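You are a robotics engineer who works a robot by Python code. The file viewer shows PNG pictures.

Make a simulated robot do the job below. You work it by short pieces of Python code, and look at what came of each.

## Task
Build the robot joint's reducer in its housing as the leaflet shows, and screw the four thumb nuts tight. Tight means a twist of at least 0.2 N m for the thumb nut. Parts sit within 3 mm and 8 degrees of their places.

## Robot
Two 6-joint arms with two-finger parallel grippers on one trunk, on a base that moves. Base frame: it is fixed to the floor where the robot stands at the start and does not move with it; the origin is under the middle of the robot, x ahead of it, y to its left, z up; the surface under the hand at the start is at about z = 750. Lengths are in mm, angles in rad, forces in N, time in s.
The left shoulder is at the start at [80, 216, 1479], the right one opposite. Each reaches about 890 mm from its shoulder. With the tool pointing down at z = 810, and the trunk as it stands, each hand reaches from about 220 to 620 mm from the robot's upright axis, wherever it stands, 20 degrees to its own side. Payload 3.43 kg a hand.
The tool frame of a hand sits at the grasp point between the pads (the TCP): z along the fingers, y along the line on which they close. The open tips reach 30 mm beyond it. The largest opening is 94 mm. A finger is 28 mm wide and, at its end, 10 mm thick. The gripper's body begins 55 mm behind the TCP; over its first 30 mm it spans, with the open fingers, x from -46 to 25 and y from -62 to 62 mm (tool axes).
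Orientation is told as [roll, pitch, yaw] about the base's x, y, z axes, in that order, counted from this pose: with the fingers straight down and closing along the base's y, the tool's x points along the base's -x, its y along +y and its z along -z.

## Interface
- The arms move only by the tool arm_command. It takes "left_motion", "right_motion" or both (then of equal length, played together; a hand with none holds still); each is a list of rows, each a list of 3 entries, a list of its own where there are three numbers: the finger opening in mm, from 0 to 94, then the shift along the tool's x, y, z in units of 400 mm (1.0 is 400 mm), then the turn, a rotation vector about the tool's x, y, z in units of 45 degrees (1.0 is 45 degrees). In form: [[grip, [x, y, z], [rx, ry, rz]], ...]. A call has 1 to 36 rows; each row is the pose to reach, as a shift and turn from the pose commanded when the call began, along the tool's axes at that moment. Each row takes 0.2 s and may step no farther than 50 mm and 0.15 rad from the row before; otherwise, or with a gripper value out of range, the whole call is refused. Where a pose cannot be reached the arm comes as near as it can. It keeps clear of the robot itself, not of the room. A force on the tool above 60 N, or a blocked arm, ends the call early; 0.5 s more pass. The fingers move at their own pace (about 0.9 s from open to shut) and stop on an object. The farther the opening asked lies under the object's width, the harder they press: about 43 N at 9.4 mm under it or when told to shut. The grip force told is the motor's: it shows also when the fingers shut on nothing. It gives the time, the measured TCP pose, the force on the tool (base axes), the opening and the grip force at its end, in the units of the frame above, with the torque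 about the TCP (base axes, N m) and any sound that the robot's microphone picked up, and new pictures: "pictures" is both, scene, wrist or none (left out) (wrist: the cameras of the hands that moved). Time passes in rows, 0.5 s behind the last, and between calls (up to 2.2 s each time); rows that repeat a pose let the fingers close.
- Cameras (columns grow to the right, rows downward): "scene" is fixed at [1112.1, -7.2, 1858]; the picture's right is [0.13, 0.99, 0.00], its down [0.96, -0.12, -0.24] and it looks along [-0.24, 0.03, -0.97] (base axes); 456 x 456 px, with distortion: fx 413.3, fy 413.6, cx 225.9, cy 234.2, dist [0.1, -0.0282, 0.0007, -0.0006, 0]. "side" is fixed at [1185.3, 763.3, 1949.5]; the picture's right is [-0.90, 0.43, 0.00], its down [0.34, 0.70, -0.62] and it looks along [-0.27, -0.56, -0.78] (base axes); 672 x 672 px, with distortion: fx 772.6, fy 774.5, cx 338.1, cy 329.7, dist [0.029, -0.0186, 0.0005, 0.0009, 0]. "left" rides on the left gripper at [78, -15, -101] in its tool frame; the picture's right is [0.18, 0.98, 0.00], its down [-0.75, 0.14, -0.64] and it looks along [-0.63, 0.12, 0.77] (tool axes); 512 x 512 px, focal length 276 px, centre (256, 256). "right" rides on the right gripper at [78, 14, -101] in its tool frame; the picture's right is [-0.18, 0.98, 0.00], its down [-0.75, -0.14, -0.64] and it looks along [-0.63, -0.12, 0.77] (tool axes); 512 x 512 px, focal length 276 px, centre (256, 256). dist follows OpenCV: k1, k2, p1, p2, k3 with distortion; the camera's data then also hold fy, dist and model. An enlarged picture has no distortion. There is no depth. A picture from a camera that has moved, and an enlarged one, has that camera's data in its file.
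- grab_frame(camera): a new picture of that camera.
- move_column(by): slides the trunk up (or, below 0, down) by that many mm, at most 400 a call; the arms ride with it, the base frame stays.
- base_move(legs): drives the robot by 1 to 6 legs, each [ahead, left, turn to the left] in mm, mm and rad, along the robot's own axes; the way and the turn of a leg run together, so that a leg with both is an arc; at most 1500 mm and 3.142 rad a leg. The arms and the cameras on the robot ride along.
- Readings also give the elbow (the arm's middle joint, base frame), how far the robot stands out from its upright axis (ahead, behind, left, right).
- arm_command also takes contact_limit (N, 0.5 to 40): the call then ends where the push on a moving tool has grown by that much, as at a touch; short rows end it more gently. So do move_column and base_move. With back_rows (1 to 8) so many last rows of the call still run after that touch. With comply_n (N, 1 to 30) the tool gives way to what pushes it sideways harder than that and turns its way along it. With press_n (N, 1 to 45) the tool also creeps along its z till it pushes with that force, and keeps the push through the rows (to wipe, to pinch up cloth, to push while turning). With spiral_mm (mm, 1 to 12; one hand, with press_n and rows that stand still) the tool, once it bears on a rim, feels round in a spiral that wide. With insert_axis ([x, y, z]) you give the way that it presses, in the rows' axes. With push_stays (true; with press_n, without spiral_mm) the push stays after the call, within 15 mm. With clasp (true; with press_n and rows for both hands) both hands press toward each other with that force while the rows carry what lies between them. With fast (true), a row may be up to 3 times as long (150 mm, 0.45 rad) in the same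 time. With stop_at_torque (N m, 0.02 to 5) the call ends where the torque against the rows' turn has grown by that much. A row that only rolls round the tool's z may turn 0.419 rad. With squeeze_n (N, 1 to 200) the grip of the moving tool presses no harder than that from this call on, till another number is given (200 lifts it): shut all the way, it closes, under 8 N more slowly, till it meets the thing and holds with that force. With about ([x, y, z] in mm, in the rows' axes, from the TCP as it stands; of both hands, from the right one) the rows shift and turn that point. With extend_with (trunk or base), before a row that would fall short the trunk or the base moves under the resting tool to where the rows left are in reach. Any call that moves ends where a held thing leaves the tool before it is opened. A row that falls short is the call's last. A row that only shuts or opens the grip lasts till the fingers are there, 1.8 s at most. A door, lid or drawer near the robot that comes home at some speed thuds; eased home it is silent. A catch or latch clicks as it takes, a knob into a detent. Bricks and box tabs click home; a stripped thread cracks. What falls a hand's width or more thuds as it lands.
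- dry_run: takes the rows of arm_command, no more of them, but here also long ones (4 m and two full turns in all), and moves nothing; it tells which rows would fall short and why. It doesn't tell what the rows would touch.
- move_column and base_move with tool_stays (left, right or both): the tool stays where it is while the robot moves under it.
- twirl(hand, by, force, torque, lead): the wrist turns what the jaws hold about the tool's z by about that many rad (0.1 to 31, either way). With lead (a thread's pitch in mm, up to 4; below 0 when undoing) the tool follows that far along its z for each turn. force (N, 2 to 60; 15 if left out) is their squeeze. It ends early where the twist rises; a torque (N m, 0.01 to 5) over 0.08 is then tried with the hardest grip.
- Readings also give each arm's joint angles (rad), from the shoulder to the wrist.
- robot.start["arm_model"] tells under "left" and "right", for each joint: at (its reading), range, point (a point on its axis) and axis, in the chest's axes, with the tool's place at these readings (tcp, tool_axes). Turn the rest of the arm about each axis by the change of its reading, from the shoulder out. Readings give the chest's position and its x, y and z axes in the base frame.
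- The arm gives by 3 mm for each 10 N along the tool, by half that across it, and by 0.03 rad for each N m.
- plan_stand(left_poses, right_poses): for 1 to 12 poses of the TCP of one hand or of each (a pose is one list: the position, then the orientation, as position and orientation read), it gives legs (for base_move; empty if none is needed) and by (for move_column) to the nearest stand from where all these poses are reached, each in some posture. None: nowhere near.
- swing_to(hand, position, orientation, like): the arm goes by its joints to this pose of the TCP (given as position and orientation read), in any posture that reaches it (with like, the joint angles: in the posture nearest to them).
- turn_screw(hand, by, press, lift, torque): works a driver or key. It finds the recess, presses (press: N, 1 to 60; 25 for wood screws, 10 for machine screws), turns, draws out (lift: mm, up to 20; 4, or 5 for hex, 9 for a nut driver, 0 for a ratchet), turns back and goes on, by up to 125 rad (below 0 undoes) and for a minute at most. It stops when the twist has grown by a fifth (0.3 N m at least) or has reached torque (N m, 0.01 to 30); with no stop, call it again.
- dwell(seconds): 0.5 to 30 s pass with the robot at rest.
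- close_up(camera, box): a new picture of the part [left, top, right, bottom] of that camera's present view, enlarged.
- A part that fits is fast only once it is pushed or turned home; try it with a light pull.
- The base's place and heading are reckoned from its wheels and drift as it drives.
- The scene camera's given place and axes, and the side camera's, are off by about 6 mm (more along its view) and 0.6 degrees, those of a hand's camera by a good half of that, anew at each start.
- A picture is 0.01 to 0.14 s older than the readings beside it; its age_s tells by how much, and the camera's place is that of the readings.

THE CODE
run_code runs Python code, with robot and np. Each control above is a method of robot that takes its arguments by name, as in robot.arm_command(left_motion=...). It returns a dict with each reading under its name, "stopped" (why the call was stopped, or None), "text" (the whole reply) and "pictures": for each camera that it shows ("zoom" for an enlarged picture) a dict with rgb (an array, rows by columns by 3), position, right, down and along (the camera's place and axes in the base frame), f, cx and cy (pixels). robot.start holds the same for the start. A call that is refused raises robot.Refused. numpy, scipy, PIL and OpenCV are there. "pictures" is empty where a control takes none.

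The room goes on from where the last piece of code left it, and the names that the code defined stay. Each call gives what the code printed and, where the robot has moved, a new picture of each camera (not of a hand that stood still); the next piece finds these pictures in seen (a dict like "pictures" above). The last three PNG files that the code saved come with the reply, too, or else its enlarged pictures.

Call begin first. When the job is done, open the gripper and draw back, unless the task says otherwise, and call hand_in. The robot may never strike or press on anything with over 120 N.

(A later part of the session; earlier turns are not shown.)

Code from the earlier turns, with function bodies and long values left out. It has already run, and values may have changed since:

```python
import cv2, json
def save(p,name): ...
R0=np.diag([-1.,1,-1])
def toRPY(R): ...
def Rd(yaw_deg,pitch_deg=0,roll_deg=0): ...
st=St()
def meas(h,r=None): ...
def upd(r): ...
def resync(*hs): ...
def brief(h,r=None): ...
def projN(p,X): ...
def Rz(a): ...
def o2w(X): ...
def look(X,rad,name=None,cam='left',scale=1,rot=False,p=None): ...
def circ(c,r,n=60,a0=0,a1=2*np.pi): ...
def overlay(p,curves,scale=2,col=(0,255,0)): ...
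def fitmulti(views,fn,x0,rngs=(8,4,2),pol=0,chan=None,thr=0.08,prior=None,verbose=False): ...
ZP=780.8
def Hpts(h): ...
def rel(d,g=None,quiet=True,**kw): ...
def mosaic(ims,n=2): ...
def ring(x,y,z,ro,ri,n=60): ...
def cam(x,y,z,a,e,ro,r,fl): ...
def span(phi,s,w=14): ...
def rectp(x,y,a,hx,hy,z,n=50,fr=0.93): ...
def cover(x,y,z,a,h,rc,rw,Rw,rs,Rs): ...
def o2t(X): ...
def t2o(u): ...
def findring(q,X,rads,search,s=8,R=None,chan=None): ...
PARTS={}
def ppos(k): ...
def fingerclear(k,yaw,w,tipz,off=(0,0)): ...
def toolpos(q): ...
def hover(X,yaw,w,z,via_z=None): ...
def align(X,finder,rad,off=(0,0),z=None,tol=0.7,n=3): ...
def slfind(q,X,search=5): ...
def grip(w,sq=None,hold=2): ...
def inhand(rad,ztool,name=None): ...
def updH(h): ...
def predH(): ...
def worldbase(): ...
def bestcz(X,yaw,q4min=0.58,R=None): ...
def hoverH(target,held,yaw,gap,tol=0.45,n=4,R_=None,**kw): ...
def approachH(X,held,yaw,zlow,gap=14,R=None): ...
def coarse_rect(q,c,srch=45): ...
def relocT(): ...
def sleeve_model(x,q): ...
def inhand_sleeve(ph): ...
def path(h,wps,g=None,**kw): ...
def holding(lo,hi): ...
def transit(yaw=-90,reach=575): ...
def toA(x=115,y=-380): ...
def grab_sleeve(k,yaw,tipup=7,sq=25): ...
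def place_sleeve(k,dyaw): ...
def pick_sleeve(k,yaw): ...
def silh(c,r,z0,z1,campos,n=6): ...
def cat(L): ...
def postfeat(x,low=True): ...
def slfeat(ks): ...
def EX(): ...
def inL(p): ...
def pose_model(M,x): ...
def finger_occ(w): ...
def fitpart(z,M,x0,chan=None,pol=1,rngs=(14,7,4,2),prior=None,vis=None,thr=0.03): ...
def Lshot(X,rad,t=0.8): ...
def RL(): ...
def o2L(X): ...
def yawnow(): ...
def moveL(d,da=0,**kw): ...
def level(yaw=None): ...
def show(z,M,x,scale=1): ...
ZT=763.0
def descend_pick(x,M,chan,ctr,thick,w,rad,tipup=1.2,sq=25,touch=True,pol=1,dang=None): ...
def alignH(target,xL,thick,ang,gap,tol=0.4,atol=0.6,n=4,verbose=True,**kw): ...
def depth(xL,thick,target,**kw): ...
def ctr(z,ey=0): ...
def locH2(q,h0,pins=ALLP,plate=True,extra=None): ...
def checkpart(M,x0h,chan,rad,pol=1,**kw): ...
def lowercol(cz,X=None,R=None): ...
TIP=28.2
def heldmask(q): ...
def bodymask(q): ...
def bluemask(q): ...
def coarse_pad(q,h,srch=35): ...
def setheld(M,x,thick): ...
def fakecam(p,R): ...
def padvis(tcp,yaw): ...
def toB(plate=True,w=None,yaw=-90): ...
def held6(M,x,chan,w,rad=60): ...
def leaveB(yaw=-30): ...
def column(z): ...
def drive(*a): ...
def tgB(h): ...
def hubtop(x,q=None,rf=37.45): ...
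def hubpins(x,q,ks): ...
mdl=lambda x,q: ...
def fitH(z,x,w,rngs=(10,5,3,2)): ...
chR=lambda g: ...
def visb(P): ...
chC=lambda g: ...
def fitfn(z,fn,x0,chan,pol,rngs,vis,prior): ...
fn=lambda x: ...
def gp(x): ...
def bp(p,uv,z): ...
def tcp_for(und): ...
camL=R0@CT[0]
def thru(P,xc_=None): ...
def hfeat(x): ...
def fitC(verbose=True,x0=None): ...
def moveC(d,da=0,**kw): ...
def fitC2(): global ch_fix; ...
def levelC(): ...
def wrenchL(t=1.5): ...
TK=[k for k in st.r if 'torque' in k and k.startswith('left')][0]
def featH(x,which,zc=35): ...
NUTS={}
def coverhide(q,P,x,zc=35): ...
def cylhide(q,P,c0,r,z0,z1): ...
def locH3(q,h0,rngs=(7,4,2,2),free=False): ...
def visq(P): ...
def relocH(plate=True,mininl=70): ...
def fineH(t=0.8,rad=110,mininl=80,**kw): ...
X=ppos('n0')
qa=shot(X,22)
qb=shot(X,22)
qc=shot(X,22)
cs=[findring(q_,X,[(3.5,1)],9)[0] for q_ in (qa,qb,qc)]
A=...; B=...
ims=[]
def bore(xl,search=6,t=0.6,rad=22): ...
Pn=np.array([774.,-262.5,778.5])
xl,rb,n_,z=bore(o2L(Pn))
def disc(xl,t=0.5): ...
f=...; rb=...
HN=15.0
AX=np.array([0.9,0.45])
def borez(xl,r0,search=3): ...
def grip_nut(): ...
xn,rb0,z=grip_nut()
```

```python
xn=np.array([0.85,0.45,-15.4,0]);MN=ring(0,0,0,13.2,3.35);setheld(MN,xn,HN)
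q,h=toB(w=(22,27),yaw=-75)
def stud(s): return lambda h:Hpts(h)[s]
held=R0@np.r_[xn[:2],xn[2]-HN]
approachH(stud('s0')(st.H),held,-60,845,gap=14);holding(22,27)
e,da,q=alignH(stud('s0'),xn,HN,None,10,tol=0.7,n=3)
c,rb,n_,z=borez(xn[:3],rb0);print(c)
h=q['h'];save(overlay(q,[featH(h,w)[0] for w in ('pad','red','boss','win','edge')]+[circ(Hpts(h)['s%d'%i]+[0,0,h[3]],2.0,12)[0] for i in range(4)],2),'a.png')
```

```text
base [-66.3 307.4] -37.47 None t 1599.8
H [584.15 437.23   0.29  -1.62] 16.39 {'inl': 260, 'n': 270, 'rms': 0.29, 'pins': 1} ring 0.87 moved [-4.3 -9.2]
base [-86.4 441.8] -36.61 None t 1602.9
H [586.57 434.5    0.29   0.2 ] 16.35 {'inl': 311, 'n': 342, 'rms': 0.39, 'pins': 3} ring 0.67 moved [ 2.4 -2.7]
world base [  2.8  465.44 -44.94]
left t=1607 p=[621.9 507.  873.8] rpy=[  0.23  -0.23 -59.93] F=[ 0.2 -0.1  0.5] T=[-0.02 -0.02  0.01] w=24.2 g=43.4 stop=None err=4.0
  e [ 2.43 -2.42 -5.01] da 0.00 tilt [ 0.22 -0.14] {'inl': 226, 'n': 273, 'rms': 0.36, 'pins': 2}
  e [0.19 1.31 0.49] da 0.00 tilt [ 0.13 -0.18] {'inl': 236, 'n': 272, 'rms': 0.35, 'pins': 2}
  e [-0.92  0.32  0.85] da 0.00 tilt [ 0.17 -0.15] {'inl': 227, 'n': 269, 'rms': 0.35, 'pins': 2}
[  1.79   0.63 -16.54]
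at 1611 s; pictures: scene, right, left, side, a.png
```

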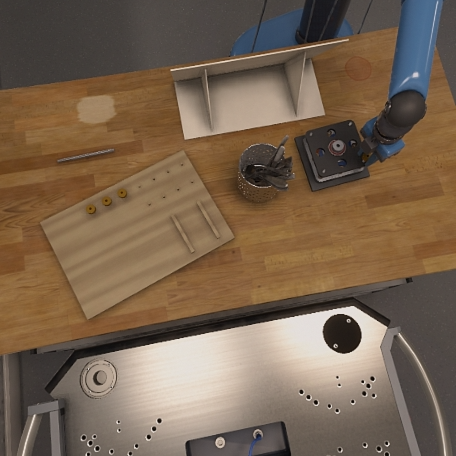

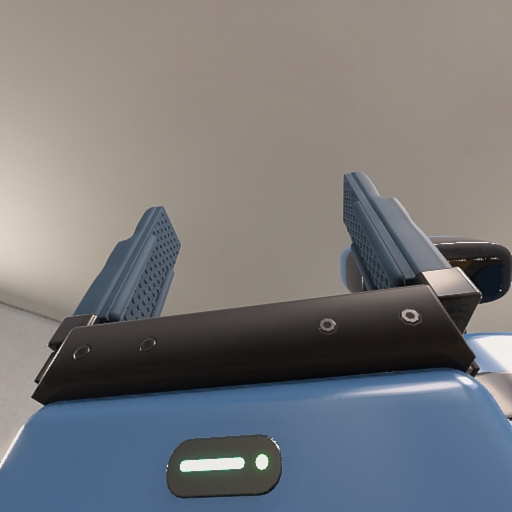

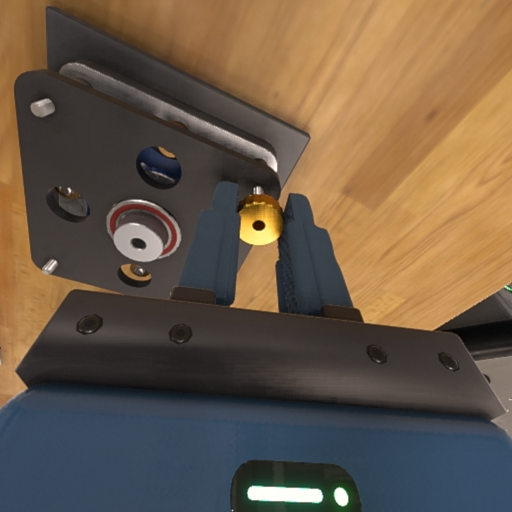

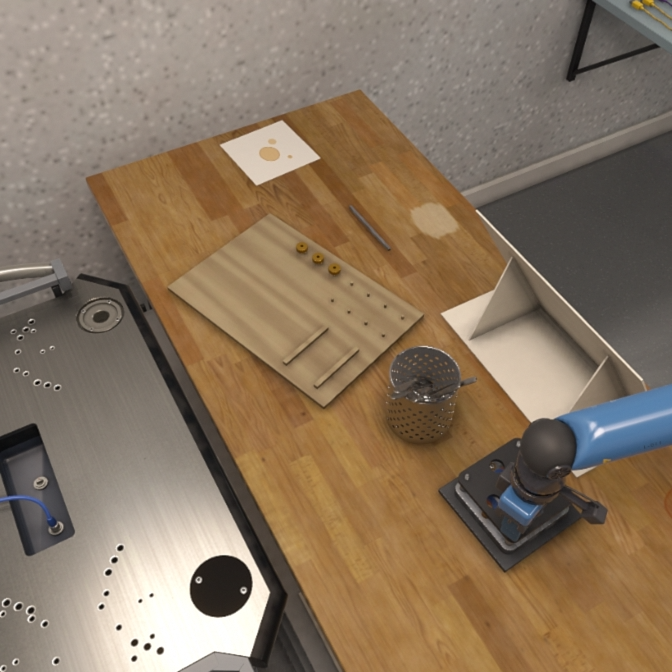

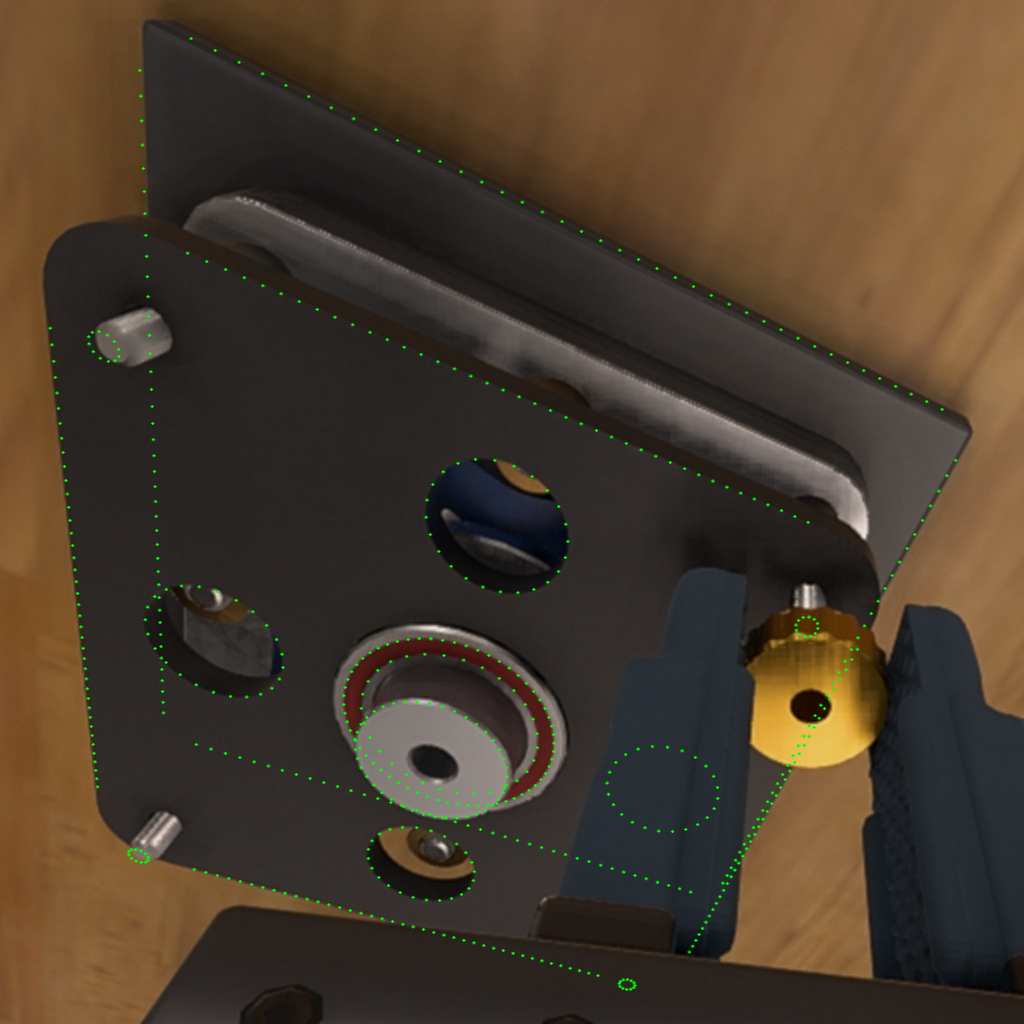

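```python
xn=np.array([1.0,0.45,-15.6,0])
e,da,q=alignH(stud('s0'),xn,HN,None,2.5,tol=0.45,n=6)
r=rel([e[0]*.6,e[1]*.6,e[2]-12],step=0.6,contact_limit=4);print(brief('left'))
d,q=depth(xn,HN,stud('s0'))
zz=look(o2w(meas('left')[0]-[0,0,25]),35,cam='side',name='b.png')
z=Lshot(xn,25,t=0);save(z,'a.png')
```

```text
e [-1.02  0.46 -6.5 ] da 0.00 tilt [ 0.18 -0.15] {'inl': 223, 'n': 269, 'rms': 0.34, 'pins': 2}
  e [-0.65 -0.16  0.86] da 0.00 tilt [ 0.25 -0.17] {'inl': 209, 'n': 235, 'rms': 0.32, 'pins': 0}
  e [ 0.23 -0.04 -0.78] da 0.00 tilt [ 0.33 -0.12] {'inl': 214, 'n': 243, 'rms': 0.34, 'pins': 1}
left t=1619 p=[624.6 505.2 851.4] rpy=[  0.23  -0.11 -59.93] F=[ 0.4  2.2 -1.9] T=[0.03 0.   0.  ] w=24.2 g=42.2 stop=stopped in row 16 (left hand): the force on the tool changed by as much as was asked; the commanded pose now lies on the row's line, as far along as the tool got err=0.0
left t=1619 p=[624.6 505.2 851.4] rpy=[  0.23  -0.11 -59.93] F=[ 0.4  2.2 -1.9] T=[0.03 0.   0.  ] w=24.2 g=42.2 stop=stopped in row 16 (left hand): the force on the tool changed by as much as was asked; the commanded pose now lies on the row's line, as far along as the tool got
  underside above plate 39.1 xy off [ 0.78 -0.1 ] F [0.7, 2.6, -1.8]
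at 1620 s; pictures: scene, left, side, b.png, a.png
```

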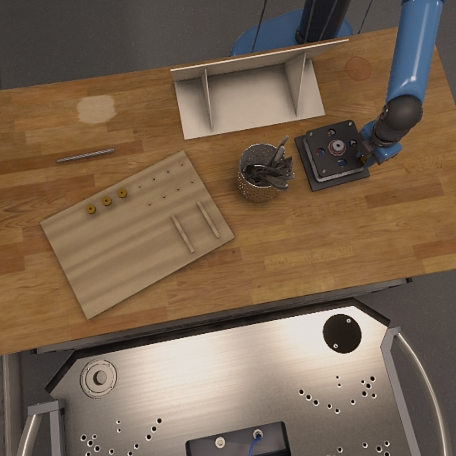

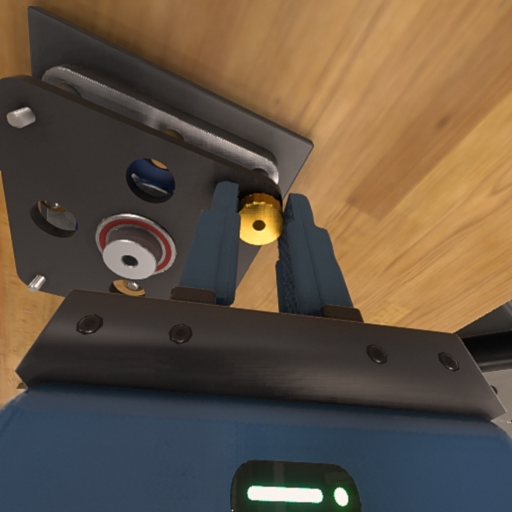

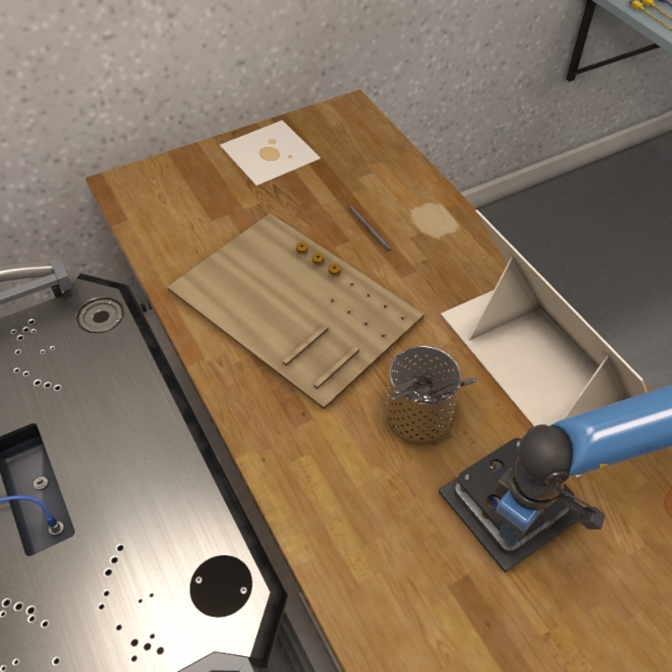

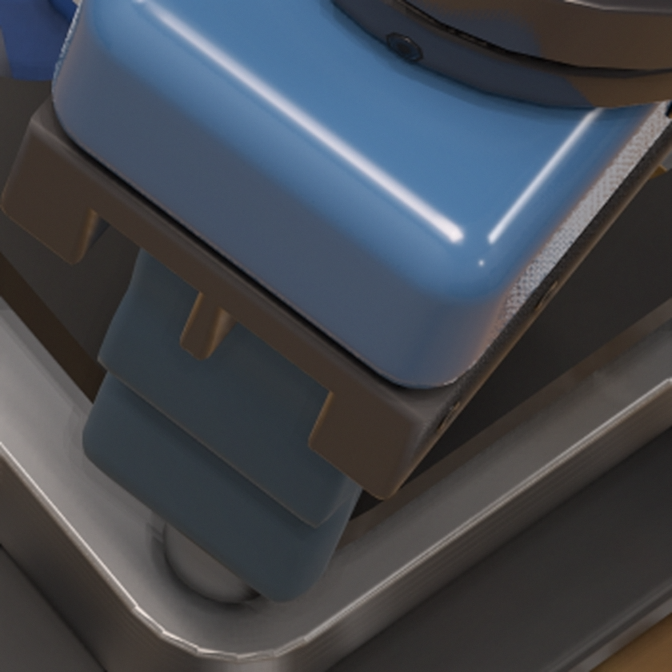

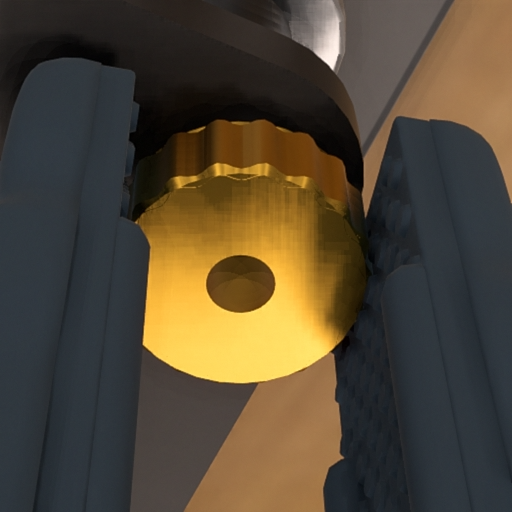

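```python
p,R=st.cmd['left']
r=rel([0,0.3,-2.0],step=0.5,contact_limit=8,hold=2);print(brief('left'))
d,q=depth(xn,HN,stud('s0'))
def turnby(deg,dz=0,astep=0.2,**kw):
    p,R=st.cmd['left']
    return path('left',[(p+[0,0,dz],Rz(np.radians(deg))@R)],quiet=True,astep=astep,**kw)
r=turnby(-90,-0.25,astep=0.14,stop_at_torque=0.15,hold=2);print(brief('left'))
d,q=depth(xn,HN,stud('s0'),mininl=50)
z=Lshot(xn,25,t=0);save(z,'a.png')
```

```text
left t=1622 p=[624.5 505.1 851.4] rpy=[  0.23  -0.11 -59.93] F=[0.5 1.9 3.4] T=[0.04 0.05 0.08] w=24.2 g=43.0 stop=None
  underside above plate 39.1 xy off [ 0.84 -0.14] F [0.2, 2.8, 2.7]
left t=1625 p=[624.5 504.9 850.8] rpy=[   0.23   -0.06 -150.11] F=[0.8 1.2 4.5] T=[ 0.02 -0.11  0.02] w=24.2 g=42.8 stop=None
  underside above plate 38.8 xy off [-0.74 -0.34] F [1.2, 1.1, 3.3]
at 1626 s; pictures: scene, left, side, a.png
```

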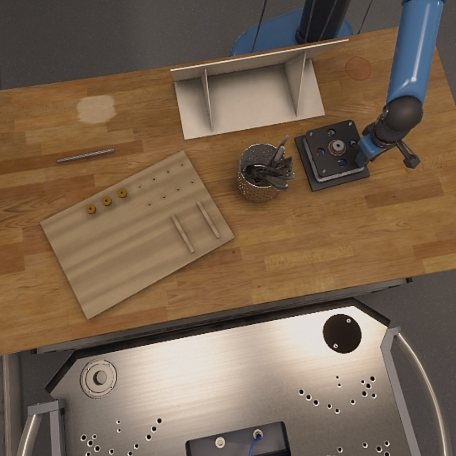

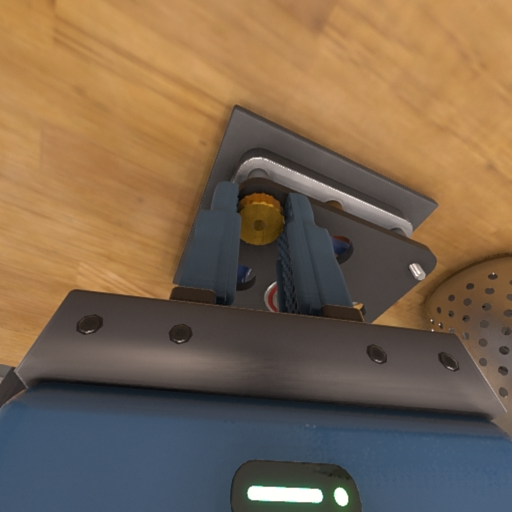

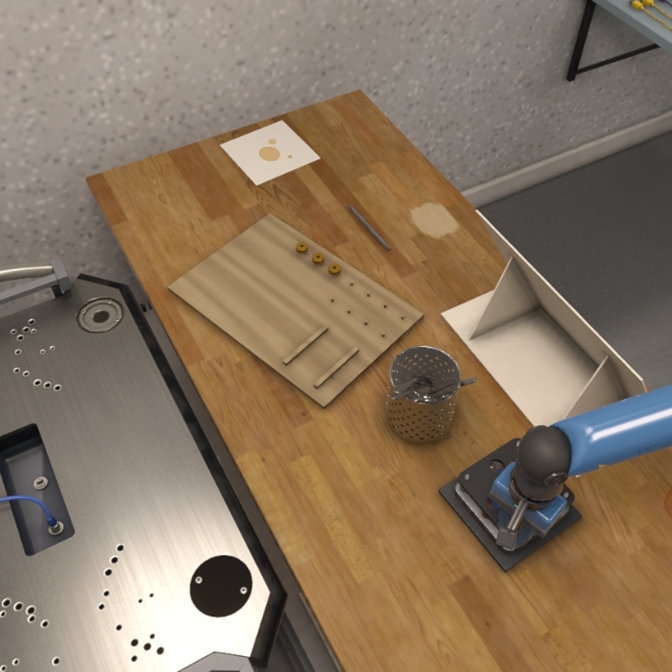

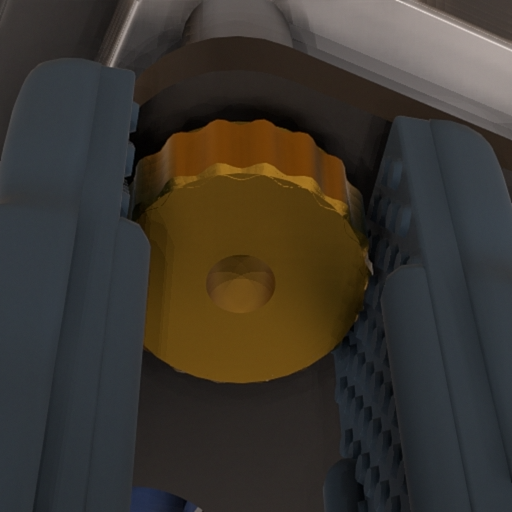

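```python
grip(34,hold=4);st.heldP=None
r=turnby(80,2.5,astep=0.25,hold=1)
NUTS['s0']=54
def nutstate(s,zt):
    q,h,tt,R=fineH(mininl=50);Xs=Hpts(h)[s];Q=R@R0
    # nut top lies on the stud axis: intersect the bore's ray with that axis
    xl=Q.T@(np.r_[Xs[:2],ZP+h[3]+zt]-tt)
    c,rb,n_,z=bore(xl,4,t=0)
    ray=c-camL;ax=Q.T@np.array([0,0,1.]);sol=np.linalg.lstsq(np.c_[ray,-ax],xl-camL,rcond=None)[0]
    top=zt+sol[1];cL=xl+ax*sol[1];zs=zt+(camL+(c-camL)*3.36/rb)[2]-xl[2]
    print('  nut top %.1f (by size %.1f)'%(top,zs),'in L',cL.round(2),'tips above plate %.1f'%(tt[2]-TIP-ZP-h[3]),'n',n_)
    return top,cL,z
top,cL,z=nutstate('s0',54)
moveL(np.r_[cL[:2]-[0.6,0.45],0],hold=1)
r=upd(robot.twirl(hand='left',by=6.28,force=20,torque=0.3,lead=1.0));resync('left');print(r['text'].split('left_position')[0]);print([l for l in r['text'].split('\n') if not l.startswith(('left_','right_','chest','robot','stands','trunk'))]);print(brief('left'))
top,cL,z=nutstate('s0',53);save(z,'a.png')
```

```text
nut top 54.3 (by size 52.5) in L [ -0.78   1.   -15.29] tips above plate 41.4 n 40
time: 1658.9

['time: 1658.9', 'fingers rolled: 6.283', 'strokes: 4']
left t=1659 p=[624.7 503.9 852.3] rpy=[ -0.17  -0.34 -69.73] F=[-0.1  0.9 -0.5] T=[ 0.02 -0.02  0.  ] w=38.2 g=0.1 stop=None
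  nut top 53.3 (by size 51.3) in L [ -1.31   1.13 -15.36] tips above plate 40.4 n 40
at 1660 s; pictures: scene, left, side, a.png
```

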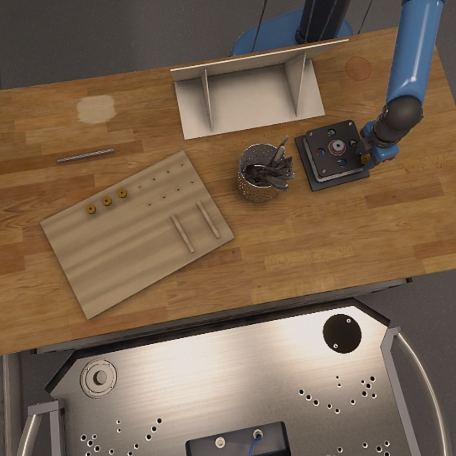

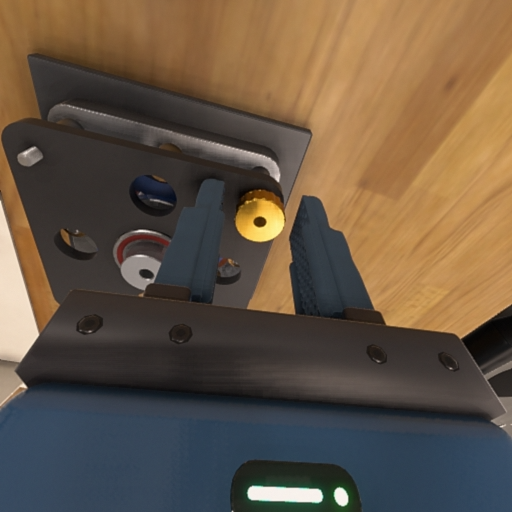

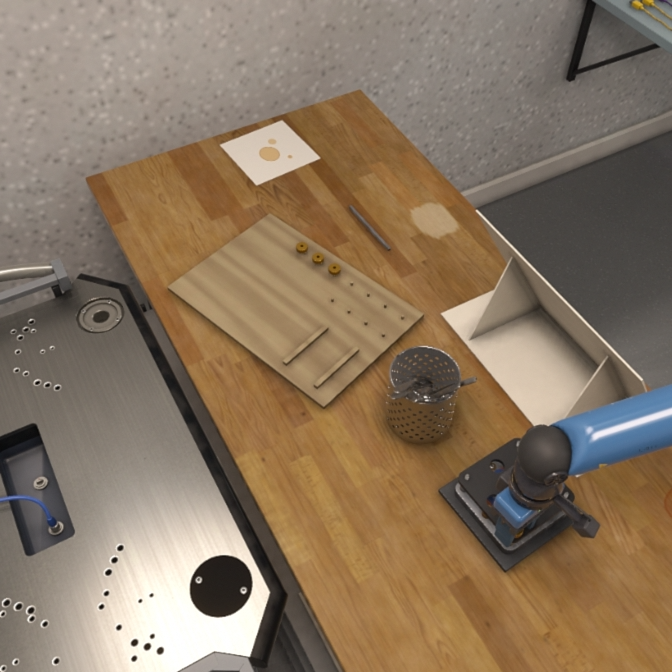

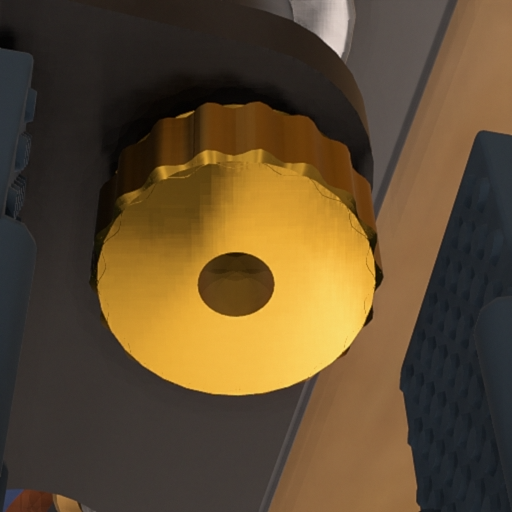

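```python
def centre_on_nut(s,top,tips,n=4):
    for i in range(n):
        top,cL,z=nutstate(s,top)
        dz=tips-(top-cL[2]-TIP);d=cL[:2]-[0.6,0.45]
        if np.linalg.norm(d)<0.7 and abs(dz)<0.9: break
        if i<n-1: moveL(np.r_[d*0.85,dz],hold=1,contact_limit=6)
    return top,cL,z
top,cL,z=centre_on_nut('s0',53.3,42.2)
def twirl(by,torque,force=20):
    r=upd(robot.twirl(hand='left',by=by,force=force,torque=torque,lead=1.0));resync('left');st.grip['left']=r['left_width']
    print([l for l in r['text'].split('\n') if not l.startswith(('left_','right_','chest','robot','stands','trunk','left joints'))]);print(brief('left'));return r
r=twirl(25,0.3)
top,cL,z=nutstate('s0',51);save(z,'a.png')
```

```text
nut top 53.3 (by size 51.3) in L [ -1.32   1.08 -15.35] tips above plate 40.5 n 40
  nut top 53.4 (by size 51.4) in L [  0.2    1.52 -17.38] tips above plate 42.6 n 40
  nut top 53.1 (by size 50.9) in L [  0.6    0.36 -16.81] tips above plate 41.7 n 40
['time: 1723.0', 'fingers rolled: 17.279', 'strokes: 7']
left t=1723 p=[623.3 503.6 852.1] rpy=[  -0.29    0.4  -160.2 ] F=[-0.4  0.1  0.3] T=[ 0.   -0.01  0.  ] w=38.2 g=0.1 stop=None
  nut top 48.3 (by size 29.9) in L [ -0.8    0.2  -22.69] tips above plate 42.8 n 5
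at 1724 s; pictures: scene, left, side, a.png
```

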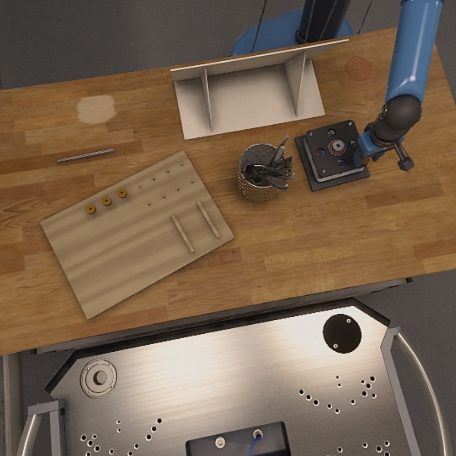

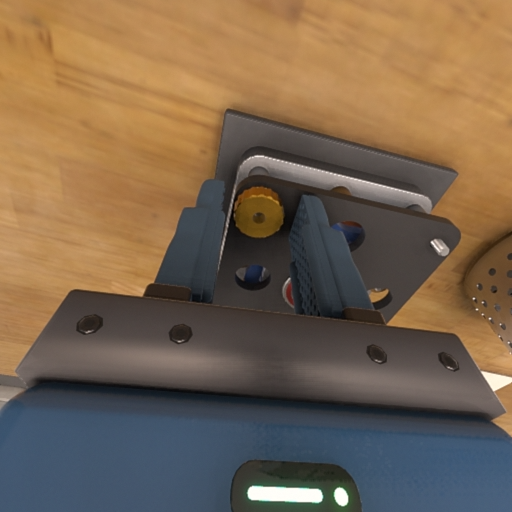

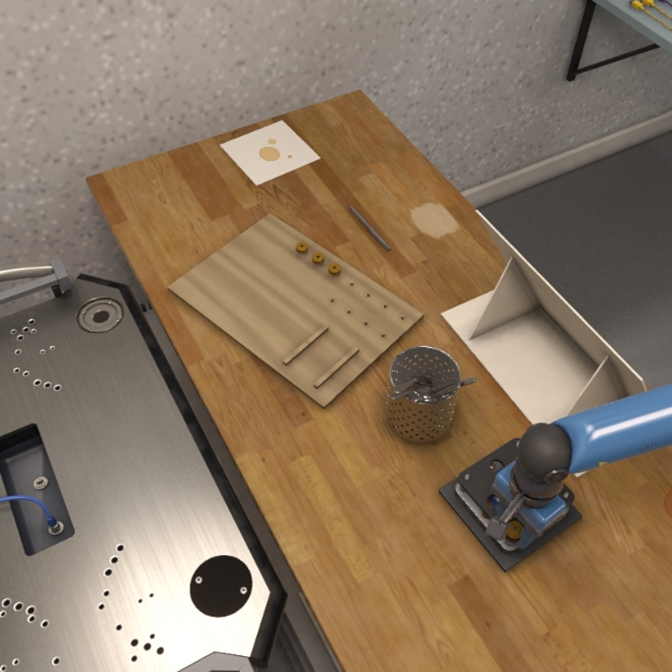

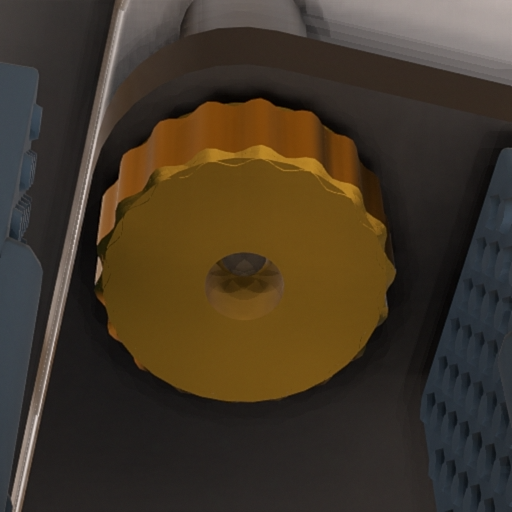

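```python
print(r['text']);print(r['stopped'])
r=turnby(100,0,astep=0.25,hold=1)
top,cL,z=centre_on_nut('s0',50.5,39.5);save(z,'a.png')
```

```text
time: 1723.0
left_position: [623.3, 503.6, 852.1]
left_orientation: [-0.005, 0.007, -2.796]
left_contact_force: [-0.4, 0.1, 0.3]
left_mean force: [-0.37, 0.14, 0.16]
left_wrist_torque: [0.0, -0.01, 0.0]
left_width: 38.2
left_grasp_force: 0.1
left_joint angles: [0.513, 0.585, 0.0, 0.672, -0.007, -1.253, -2.669]
left_elbow: [337.1, 540.7, 1191.1]
right_position: [63.9, 64.2, 1557.2]
right_orientation: [-3.14, 0.027, 2.5]
right_contact_force: [-0.5, 0.3, 0.6]
right_mean force: [-0.01, -0.08, 0.16]
right_wrist_torque: [0.0, 0.0, 0.01]
right_width: 93.9
right_grasp_force: 0.0
right_joint angles: [0.002, 0.063, 0.0, 2.466, -0.003, 0.639, 0.002]
right_elbow: [-100.8, 187.1, 1114.5]
trunk travel left (down, up): [-805.0, 35.0]
robot x, y, heading: [-86.4, 441.9, -0.638]
stands out: [588.0, 394.0, 570.0, 354.0]
chest position: [-86.6, 443.5, 1473.5]
chest axes: [[0.8023, -0.5969, -0.0003], [0.5969, 0.8023, -0.0001], [0.0002, -0.0001, 1.0]]
fingers rolled: 17.279
strokes: 7
None
  nut top 51.0 (by size 50.7) in L [ -0.28  -1.04 -19.28] tips above plate 42.1 n 36
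  nut top 51.1 (by size 50.4) in L [  0.85   1.46 -16.58] tips above plate 39.5 n 35
  nut top 51.2 (by size 50.8) in L [  0.25   0.48 -17.28] tips above plate 40.3 n 38
at 1730 s; pictures: scene, left, side, a.png
```

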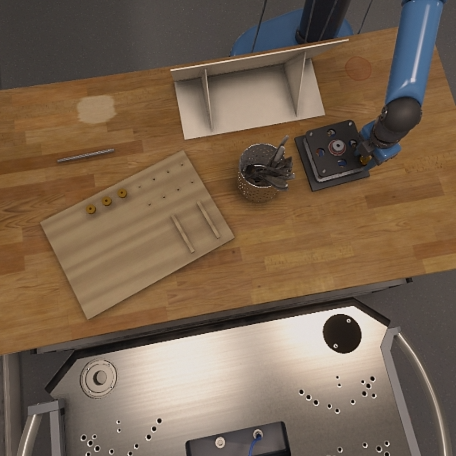

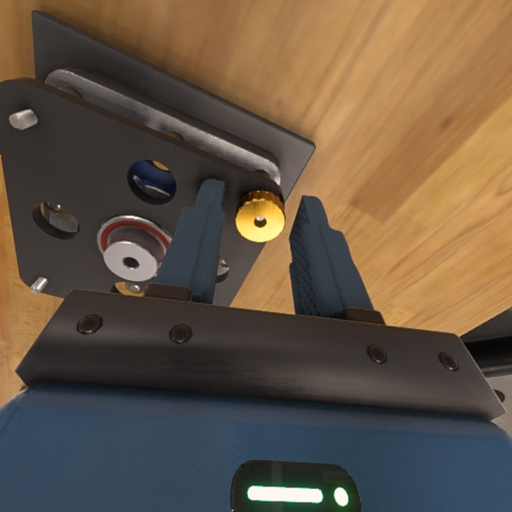

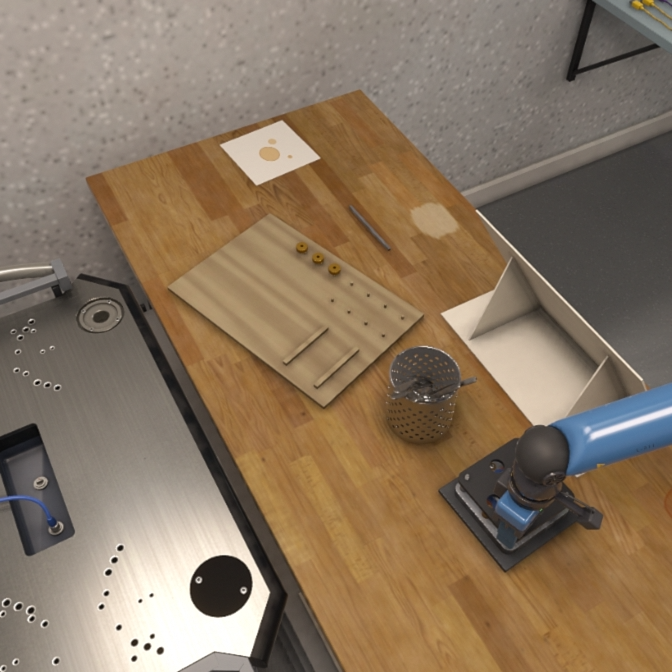

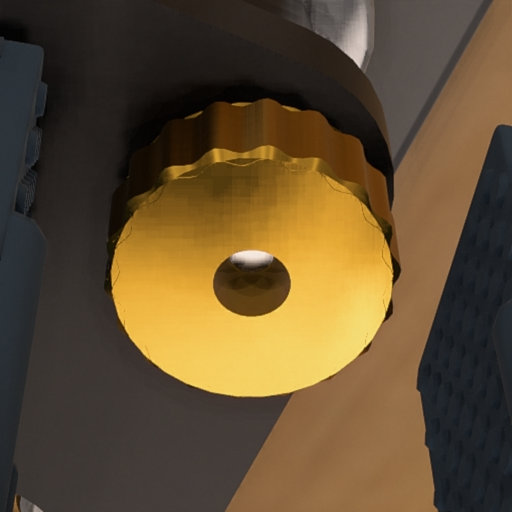

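```python
def Tz(n=4):
    v=[]
    for i in range(n): v.append(upd(robot.dwell(seconds=0.5))[TK][2])
    return float(np.mean(v))
def stroke(deg=100,sq=20,lim=0.1,astep=0.12):
    grip(0,sq,hold=6);holding(22,28);y0=np.degrees(toRPY(meas('left')[1])[2]);t0=st.r[TK][2]
    r=turnby(-deg,-deg/360,astep=astep,stop_at_torque=lim)
    y1=np.degrees(toRPY(meas('left')[1])[2]);d=(y0-y1+90)%360-90
    print('  stroke %.0f deg'%d,'Tz',t0,'->',st.r[TK][2],'F',st.r['left_contact_force'],'w',st.r['left_width'],r['stopped'] and r['stopped'][:70])
    return r,d
def back(yaw):
    grip(34,hold=3);y=np.degrees(yawnow());p,R=st.cmd['left']
    return path('left',[(p,Rd(yaw))],quiet=True,astep=0.28)
for i in range(5):
    r,d=stroke(90)
    if r['stopped']: break
    back(-55)
print(Tz(),brief('left'))
```

```text
left t=1733 p=[623.3 506.6 850.1] rpy=[ -0.29   0.23 -72.36] F=[-0.2  1.6  1.6] T=[ 0.02 -0.02 -0.05] w=24.2 g=19.8 stop=stopped in row 3 (left hand): the torque grew by the amount asked; the commanded pose is now the measured one err=0.0
  stroke 12 deg Tz -0.01 -> -0.05 F [-0.2, 1.6, 1.6] w 24.2 stopped in row 3 (left hand): the torque grew by the amount asked; the
0.02 left t=1735 p=[623.4 506.6 850.1] rpy=[ -0.29   0.23 -72.36] F=[-2.5  0.7  1.3] T=[-0.03  0.01  0.04] w=24.2 g=20.0 stop=None
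at 1735 s; pictures: scene, left, side
```

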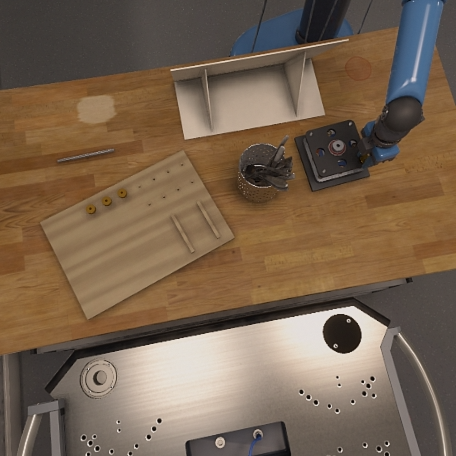

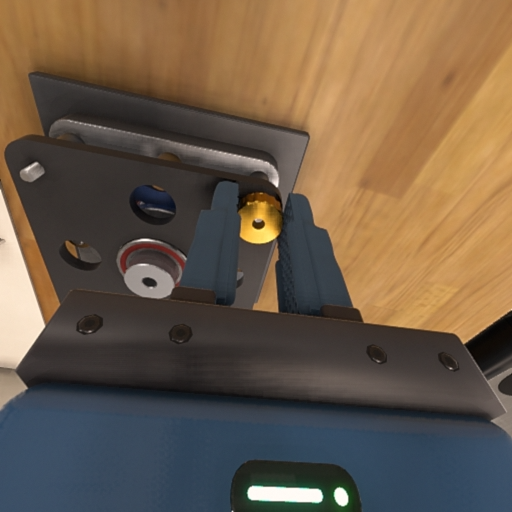

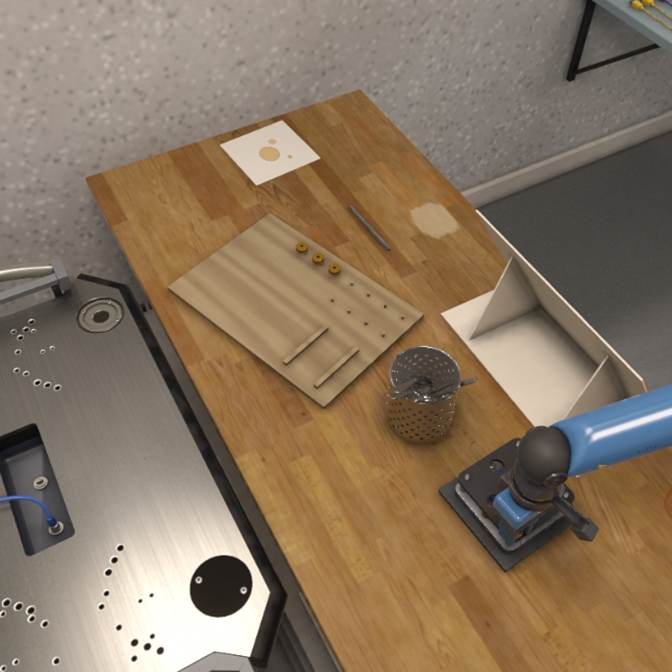

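```python
def knurl(top_l=-17.3):
    c,rb,n_,z=bore(np.r_[0.6,0.45,top_l],3,t=0)
    a=np.radians(np.arange(130,230,0.5));g=np.log(z['rgb'].astype(np.float32).mean(2)+10);pr=0
    for dz in (-2.5,-4,-5.5):
        uv=projN(z,np.c_[c[0]+12.8*np.cos(a),c[1]+12.8*np.sin(a),np.full(len(a),c[2]+dz)]).astype(np.float32)
        pr=pr+cv2.remap(g,uv[None,:,0],uv[None,:,1],cv2.INTER_LINEAR)[0]
    return z
def tighten(goal=0.32,inc=1.5,nmax=30):
    grip(0,42,hold=4);holding(22,28);t0=Tz(3);print('  start Tz %.3f'%t0);ims=[Lshot(np.r_[0.6,0.45,-17.3],20,t=0)['rgb']];log=[]
    for i in range(nmax):
        r=turnby(-inc,0,astep=0.014,hold=1)
        t=np.mean([st.r[TK][2],Tz(2),Tz(2)]);log.append((round(float(np.degrees(toRPY(meas('left')[1])[2])),1),round(float(t),2)))
        if abs(t)>=goal: break
    print('  ',log);ims.append(Lshot(np.r_[0.6,0.45,-17.3],20,t=0)['rgb'])
    t=Tz(6);print('  held twist %.3f'%t,brief('left'));return t,ims
t,ims=tighten(0.3,1.0,12)
save(np.hstack(ims),'a.png') if False else cv2.imwrite('a.png',np.hstack(ims)[...,::-1])
```

```text
start Tz -0.010
   [(-73.2, 0.08), (-74.0, 0.09), (-75.2, 0.06), (-76.2, 0.09), (-77.5, 0.07), (-78.2, 0.1), (-79.2, 0.06), (-80.2, 0.07), (-81.5, 0.08), (-82.3, 0.09), (-83.2, 0.07), (-84.4, 0.08)]
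  held twist 0.038 left t=1775 p=[623.7 506.5 850. ] rpy=[ -0.23   0.34 -84.51] F=[ 2.1  2.6 -1.3] T=[0.05 0.03 0.03] w=23.8 g=41.6 stop=None
at 1775 s; pictures: scene, left, side, a.png
```

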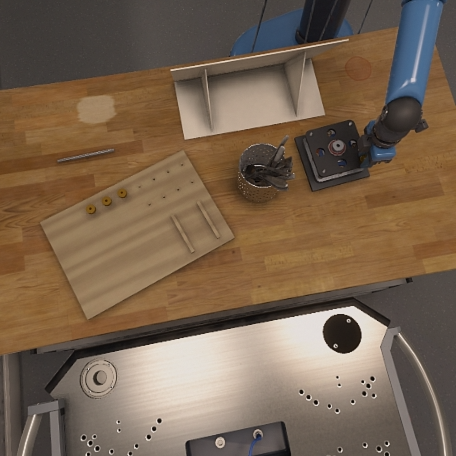

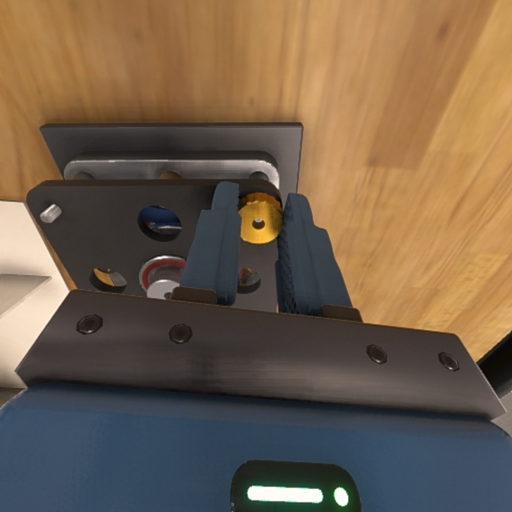

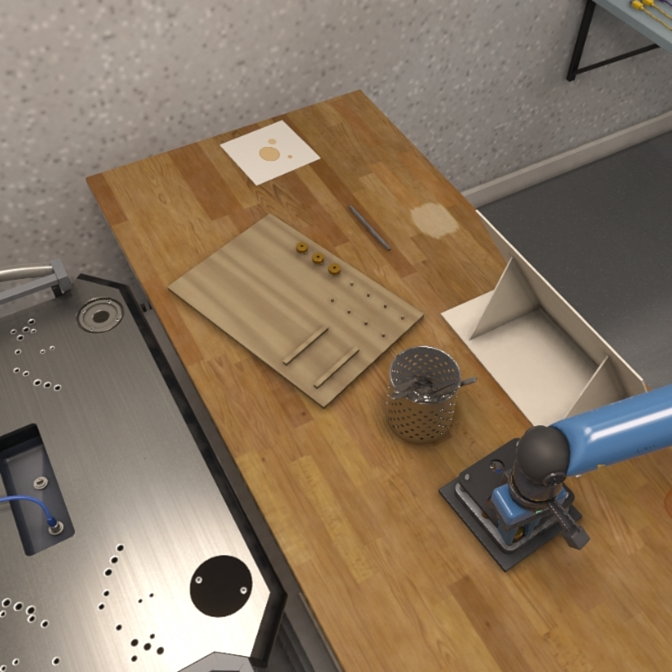

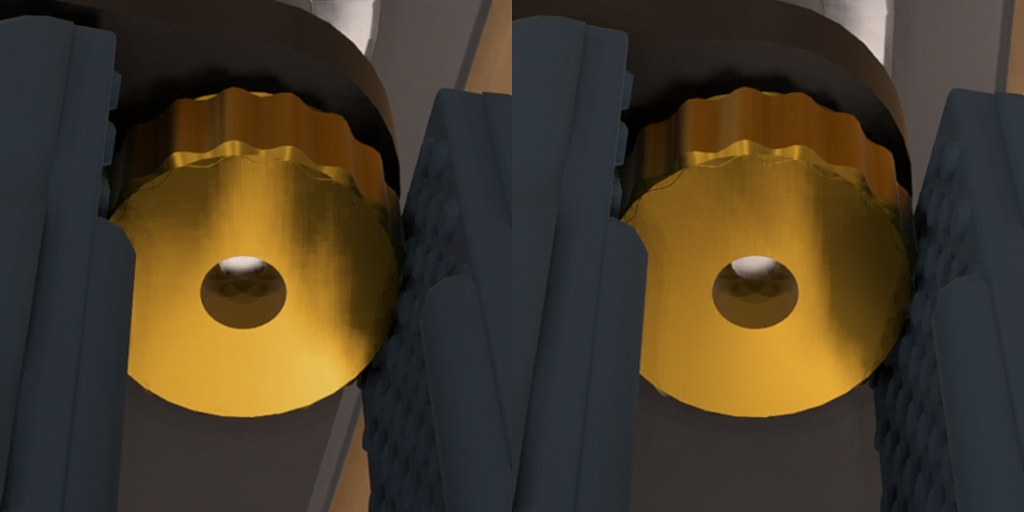

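```python
def slow(deg,lim,astep=0.05):
    y0=np.degrees(toRPY(meas('left')[1])[2]);t0=st.r[TK][2]
    r=turnby(-deg,-deg/360,astep=astep,stop_at_torque=lim)
    y1=np.degrees(toRPY(meas('left')[1])[2]);d=(y0-y1+90)%360-90
    print('  turned %.1f deg'%d,'Tz',t0,'->',st.r[TK][2],'F',st.r['left_contact_force'],'w',st.r['left_width'],r['stopped'] and r['stopped'][:70])
    return r,d
for i in range(4):
    r,d=slow(15,0.22)
    if r['stopped']: break
z=Lshot(np.r_[0.6,0.45,-17.3],20,t=0);save(z,'a.png')
```

```text
turned 14.6 deg Tz 0.03 -> 0.16 F [0.0, 0.5, 0.6] w 23.8 None
  turned 14.9 deg Tz 0.16 -> 0.22 F [3.6, 2.0, 0.2] w 23.8 None
  turned 14.6 deg Tz 0.22 -> 0.26 F [3.9, 0.3, -2.6] w 23.8 None
left t=1782 p=[626.2 503.9 850.8] rpy=[   0.      0.17 -143.93] F=[ 4.4 -2.8 -2.1] T=[ 0.   -0.19  0.25] w=23.8 g=41.9 stop=None err=4.1
  turned 15.3 deg Tz 0.26 -> 0.25 F [4.4, -2.8, -2.1] w 23.8 None
at 1782 s; pictures: scene, left, side, a.png
```

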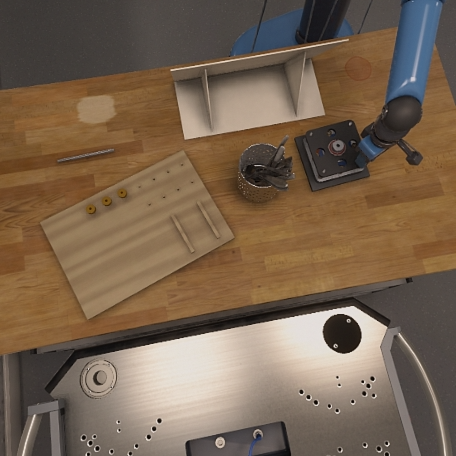

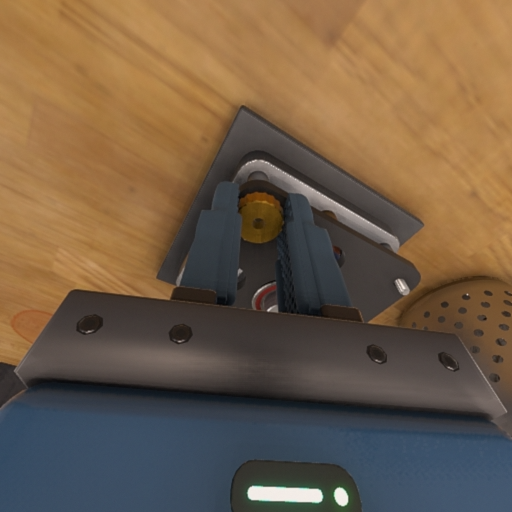

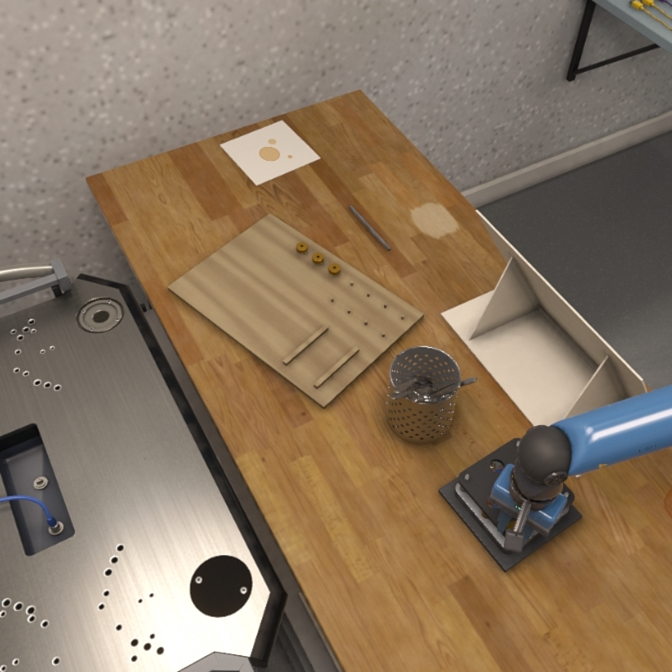

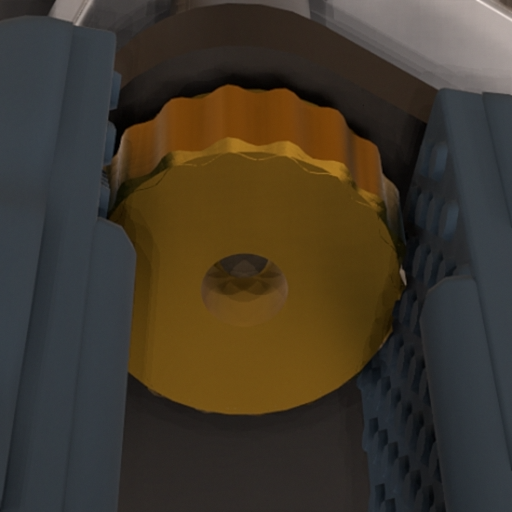

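```python
back(-55)
top,cL,z=centre_on_nut('s0',51,39.8)
def finish(goal=0.32,inc=10,nmax=9,ymin=-150):
    print('  open Tz %.3f'%Tz(4))
    grip(0,42,hold=6);holding(22,28);ims=[Lshot(np.r_[0.6,0.45,-17.3],20,t=0)['rgb']];log=[];t=0
    for i in range(nmax):
        if np.degrees(yawnow())-inc<ymin: break
        r=turnby(-inc,-inc/360,astep=0.05,stop_at_torque=0.5)
        a=[st.r[TK][2]]+[upd(robot.dwell(seconds=0.5))[TK][2] for k in range(3)];t=float(np.mean(a))
        log.append((round(float(np.degrees(toRPY(meas('left')[1])[2]))),a,np.round(st.r['left_contact_force']).tolist()))
        if t>=goal or r['stopped']: break
    for l in log: print('   ',l)
    ims.append(Lshot(np.r_[0.6,0.45,-17.3],20,t=0)['rgb']);cv2.imwrite('a.png',np.hstack(ims)[...,::-1])
    return t
t=finish(0.32,8,8);print(t)
```

```text
nut top 50.7 (by size 50.3) in L [  0.65  -0.8  -19.49] tips above plate 42.0 n 40
  nut top 50.6 (by size 50.4) in L [  1.14  -0.1  -17.21] tips above plate 39.6 n 40
  nut top 50.8 (by size 50.3) in L [  0.54   1.27 -16.64] tips above plate 39.2 n 38
  nut top 50.7 (by size 50.5) in L [  0.05   0.21 -16.52] tips above plate 39.1 n 40
  open Tz 0.015
    (-63, [0.35, 0.19, 0.11, 0.08], [2.0, -0.0, 1.0])
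    (-71, [0.38, 0.15, 0.1, 0.11], [3.0, -2.0, 0.0])
    (-79, [0.38, 0.28, 0.15, 0.11], [4.0, -2.0, -1.0])
    (-87, [0.32, 0.18, 0.14, 0.1], [4.0, -2.0, 1.0])
    (-95, [0.36, 0.24, 0.15, 0.13], [4.0, -2.0, 0.0])
    (-103, [0.45, 0.21, 0.15, 0.1], [3.0, -2.0, -0.0])
    (-111, [0.38, 0.24, 0.16, 0.15], [5.0, -2.0, -0.0])
    (-119, [0.46, 0.26, 0.18, 0.11], [5.0, -2.0, -0.0])
0.2525
at 1817 s; pictures: scene, left, side, a.png
```

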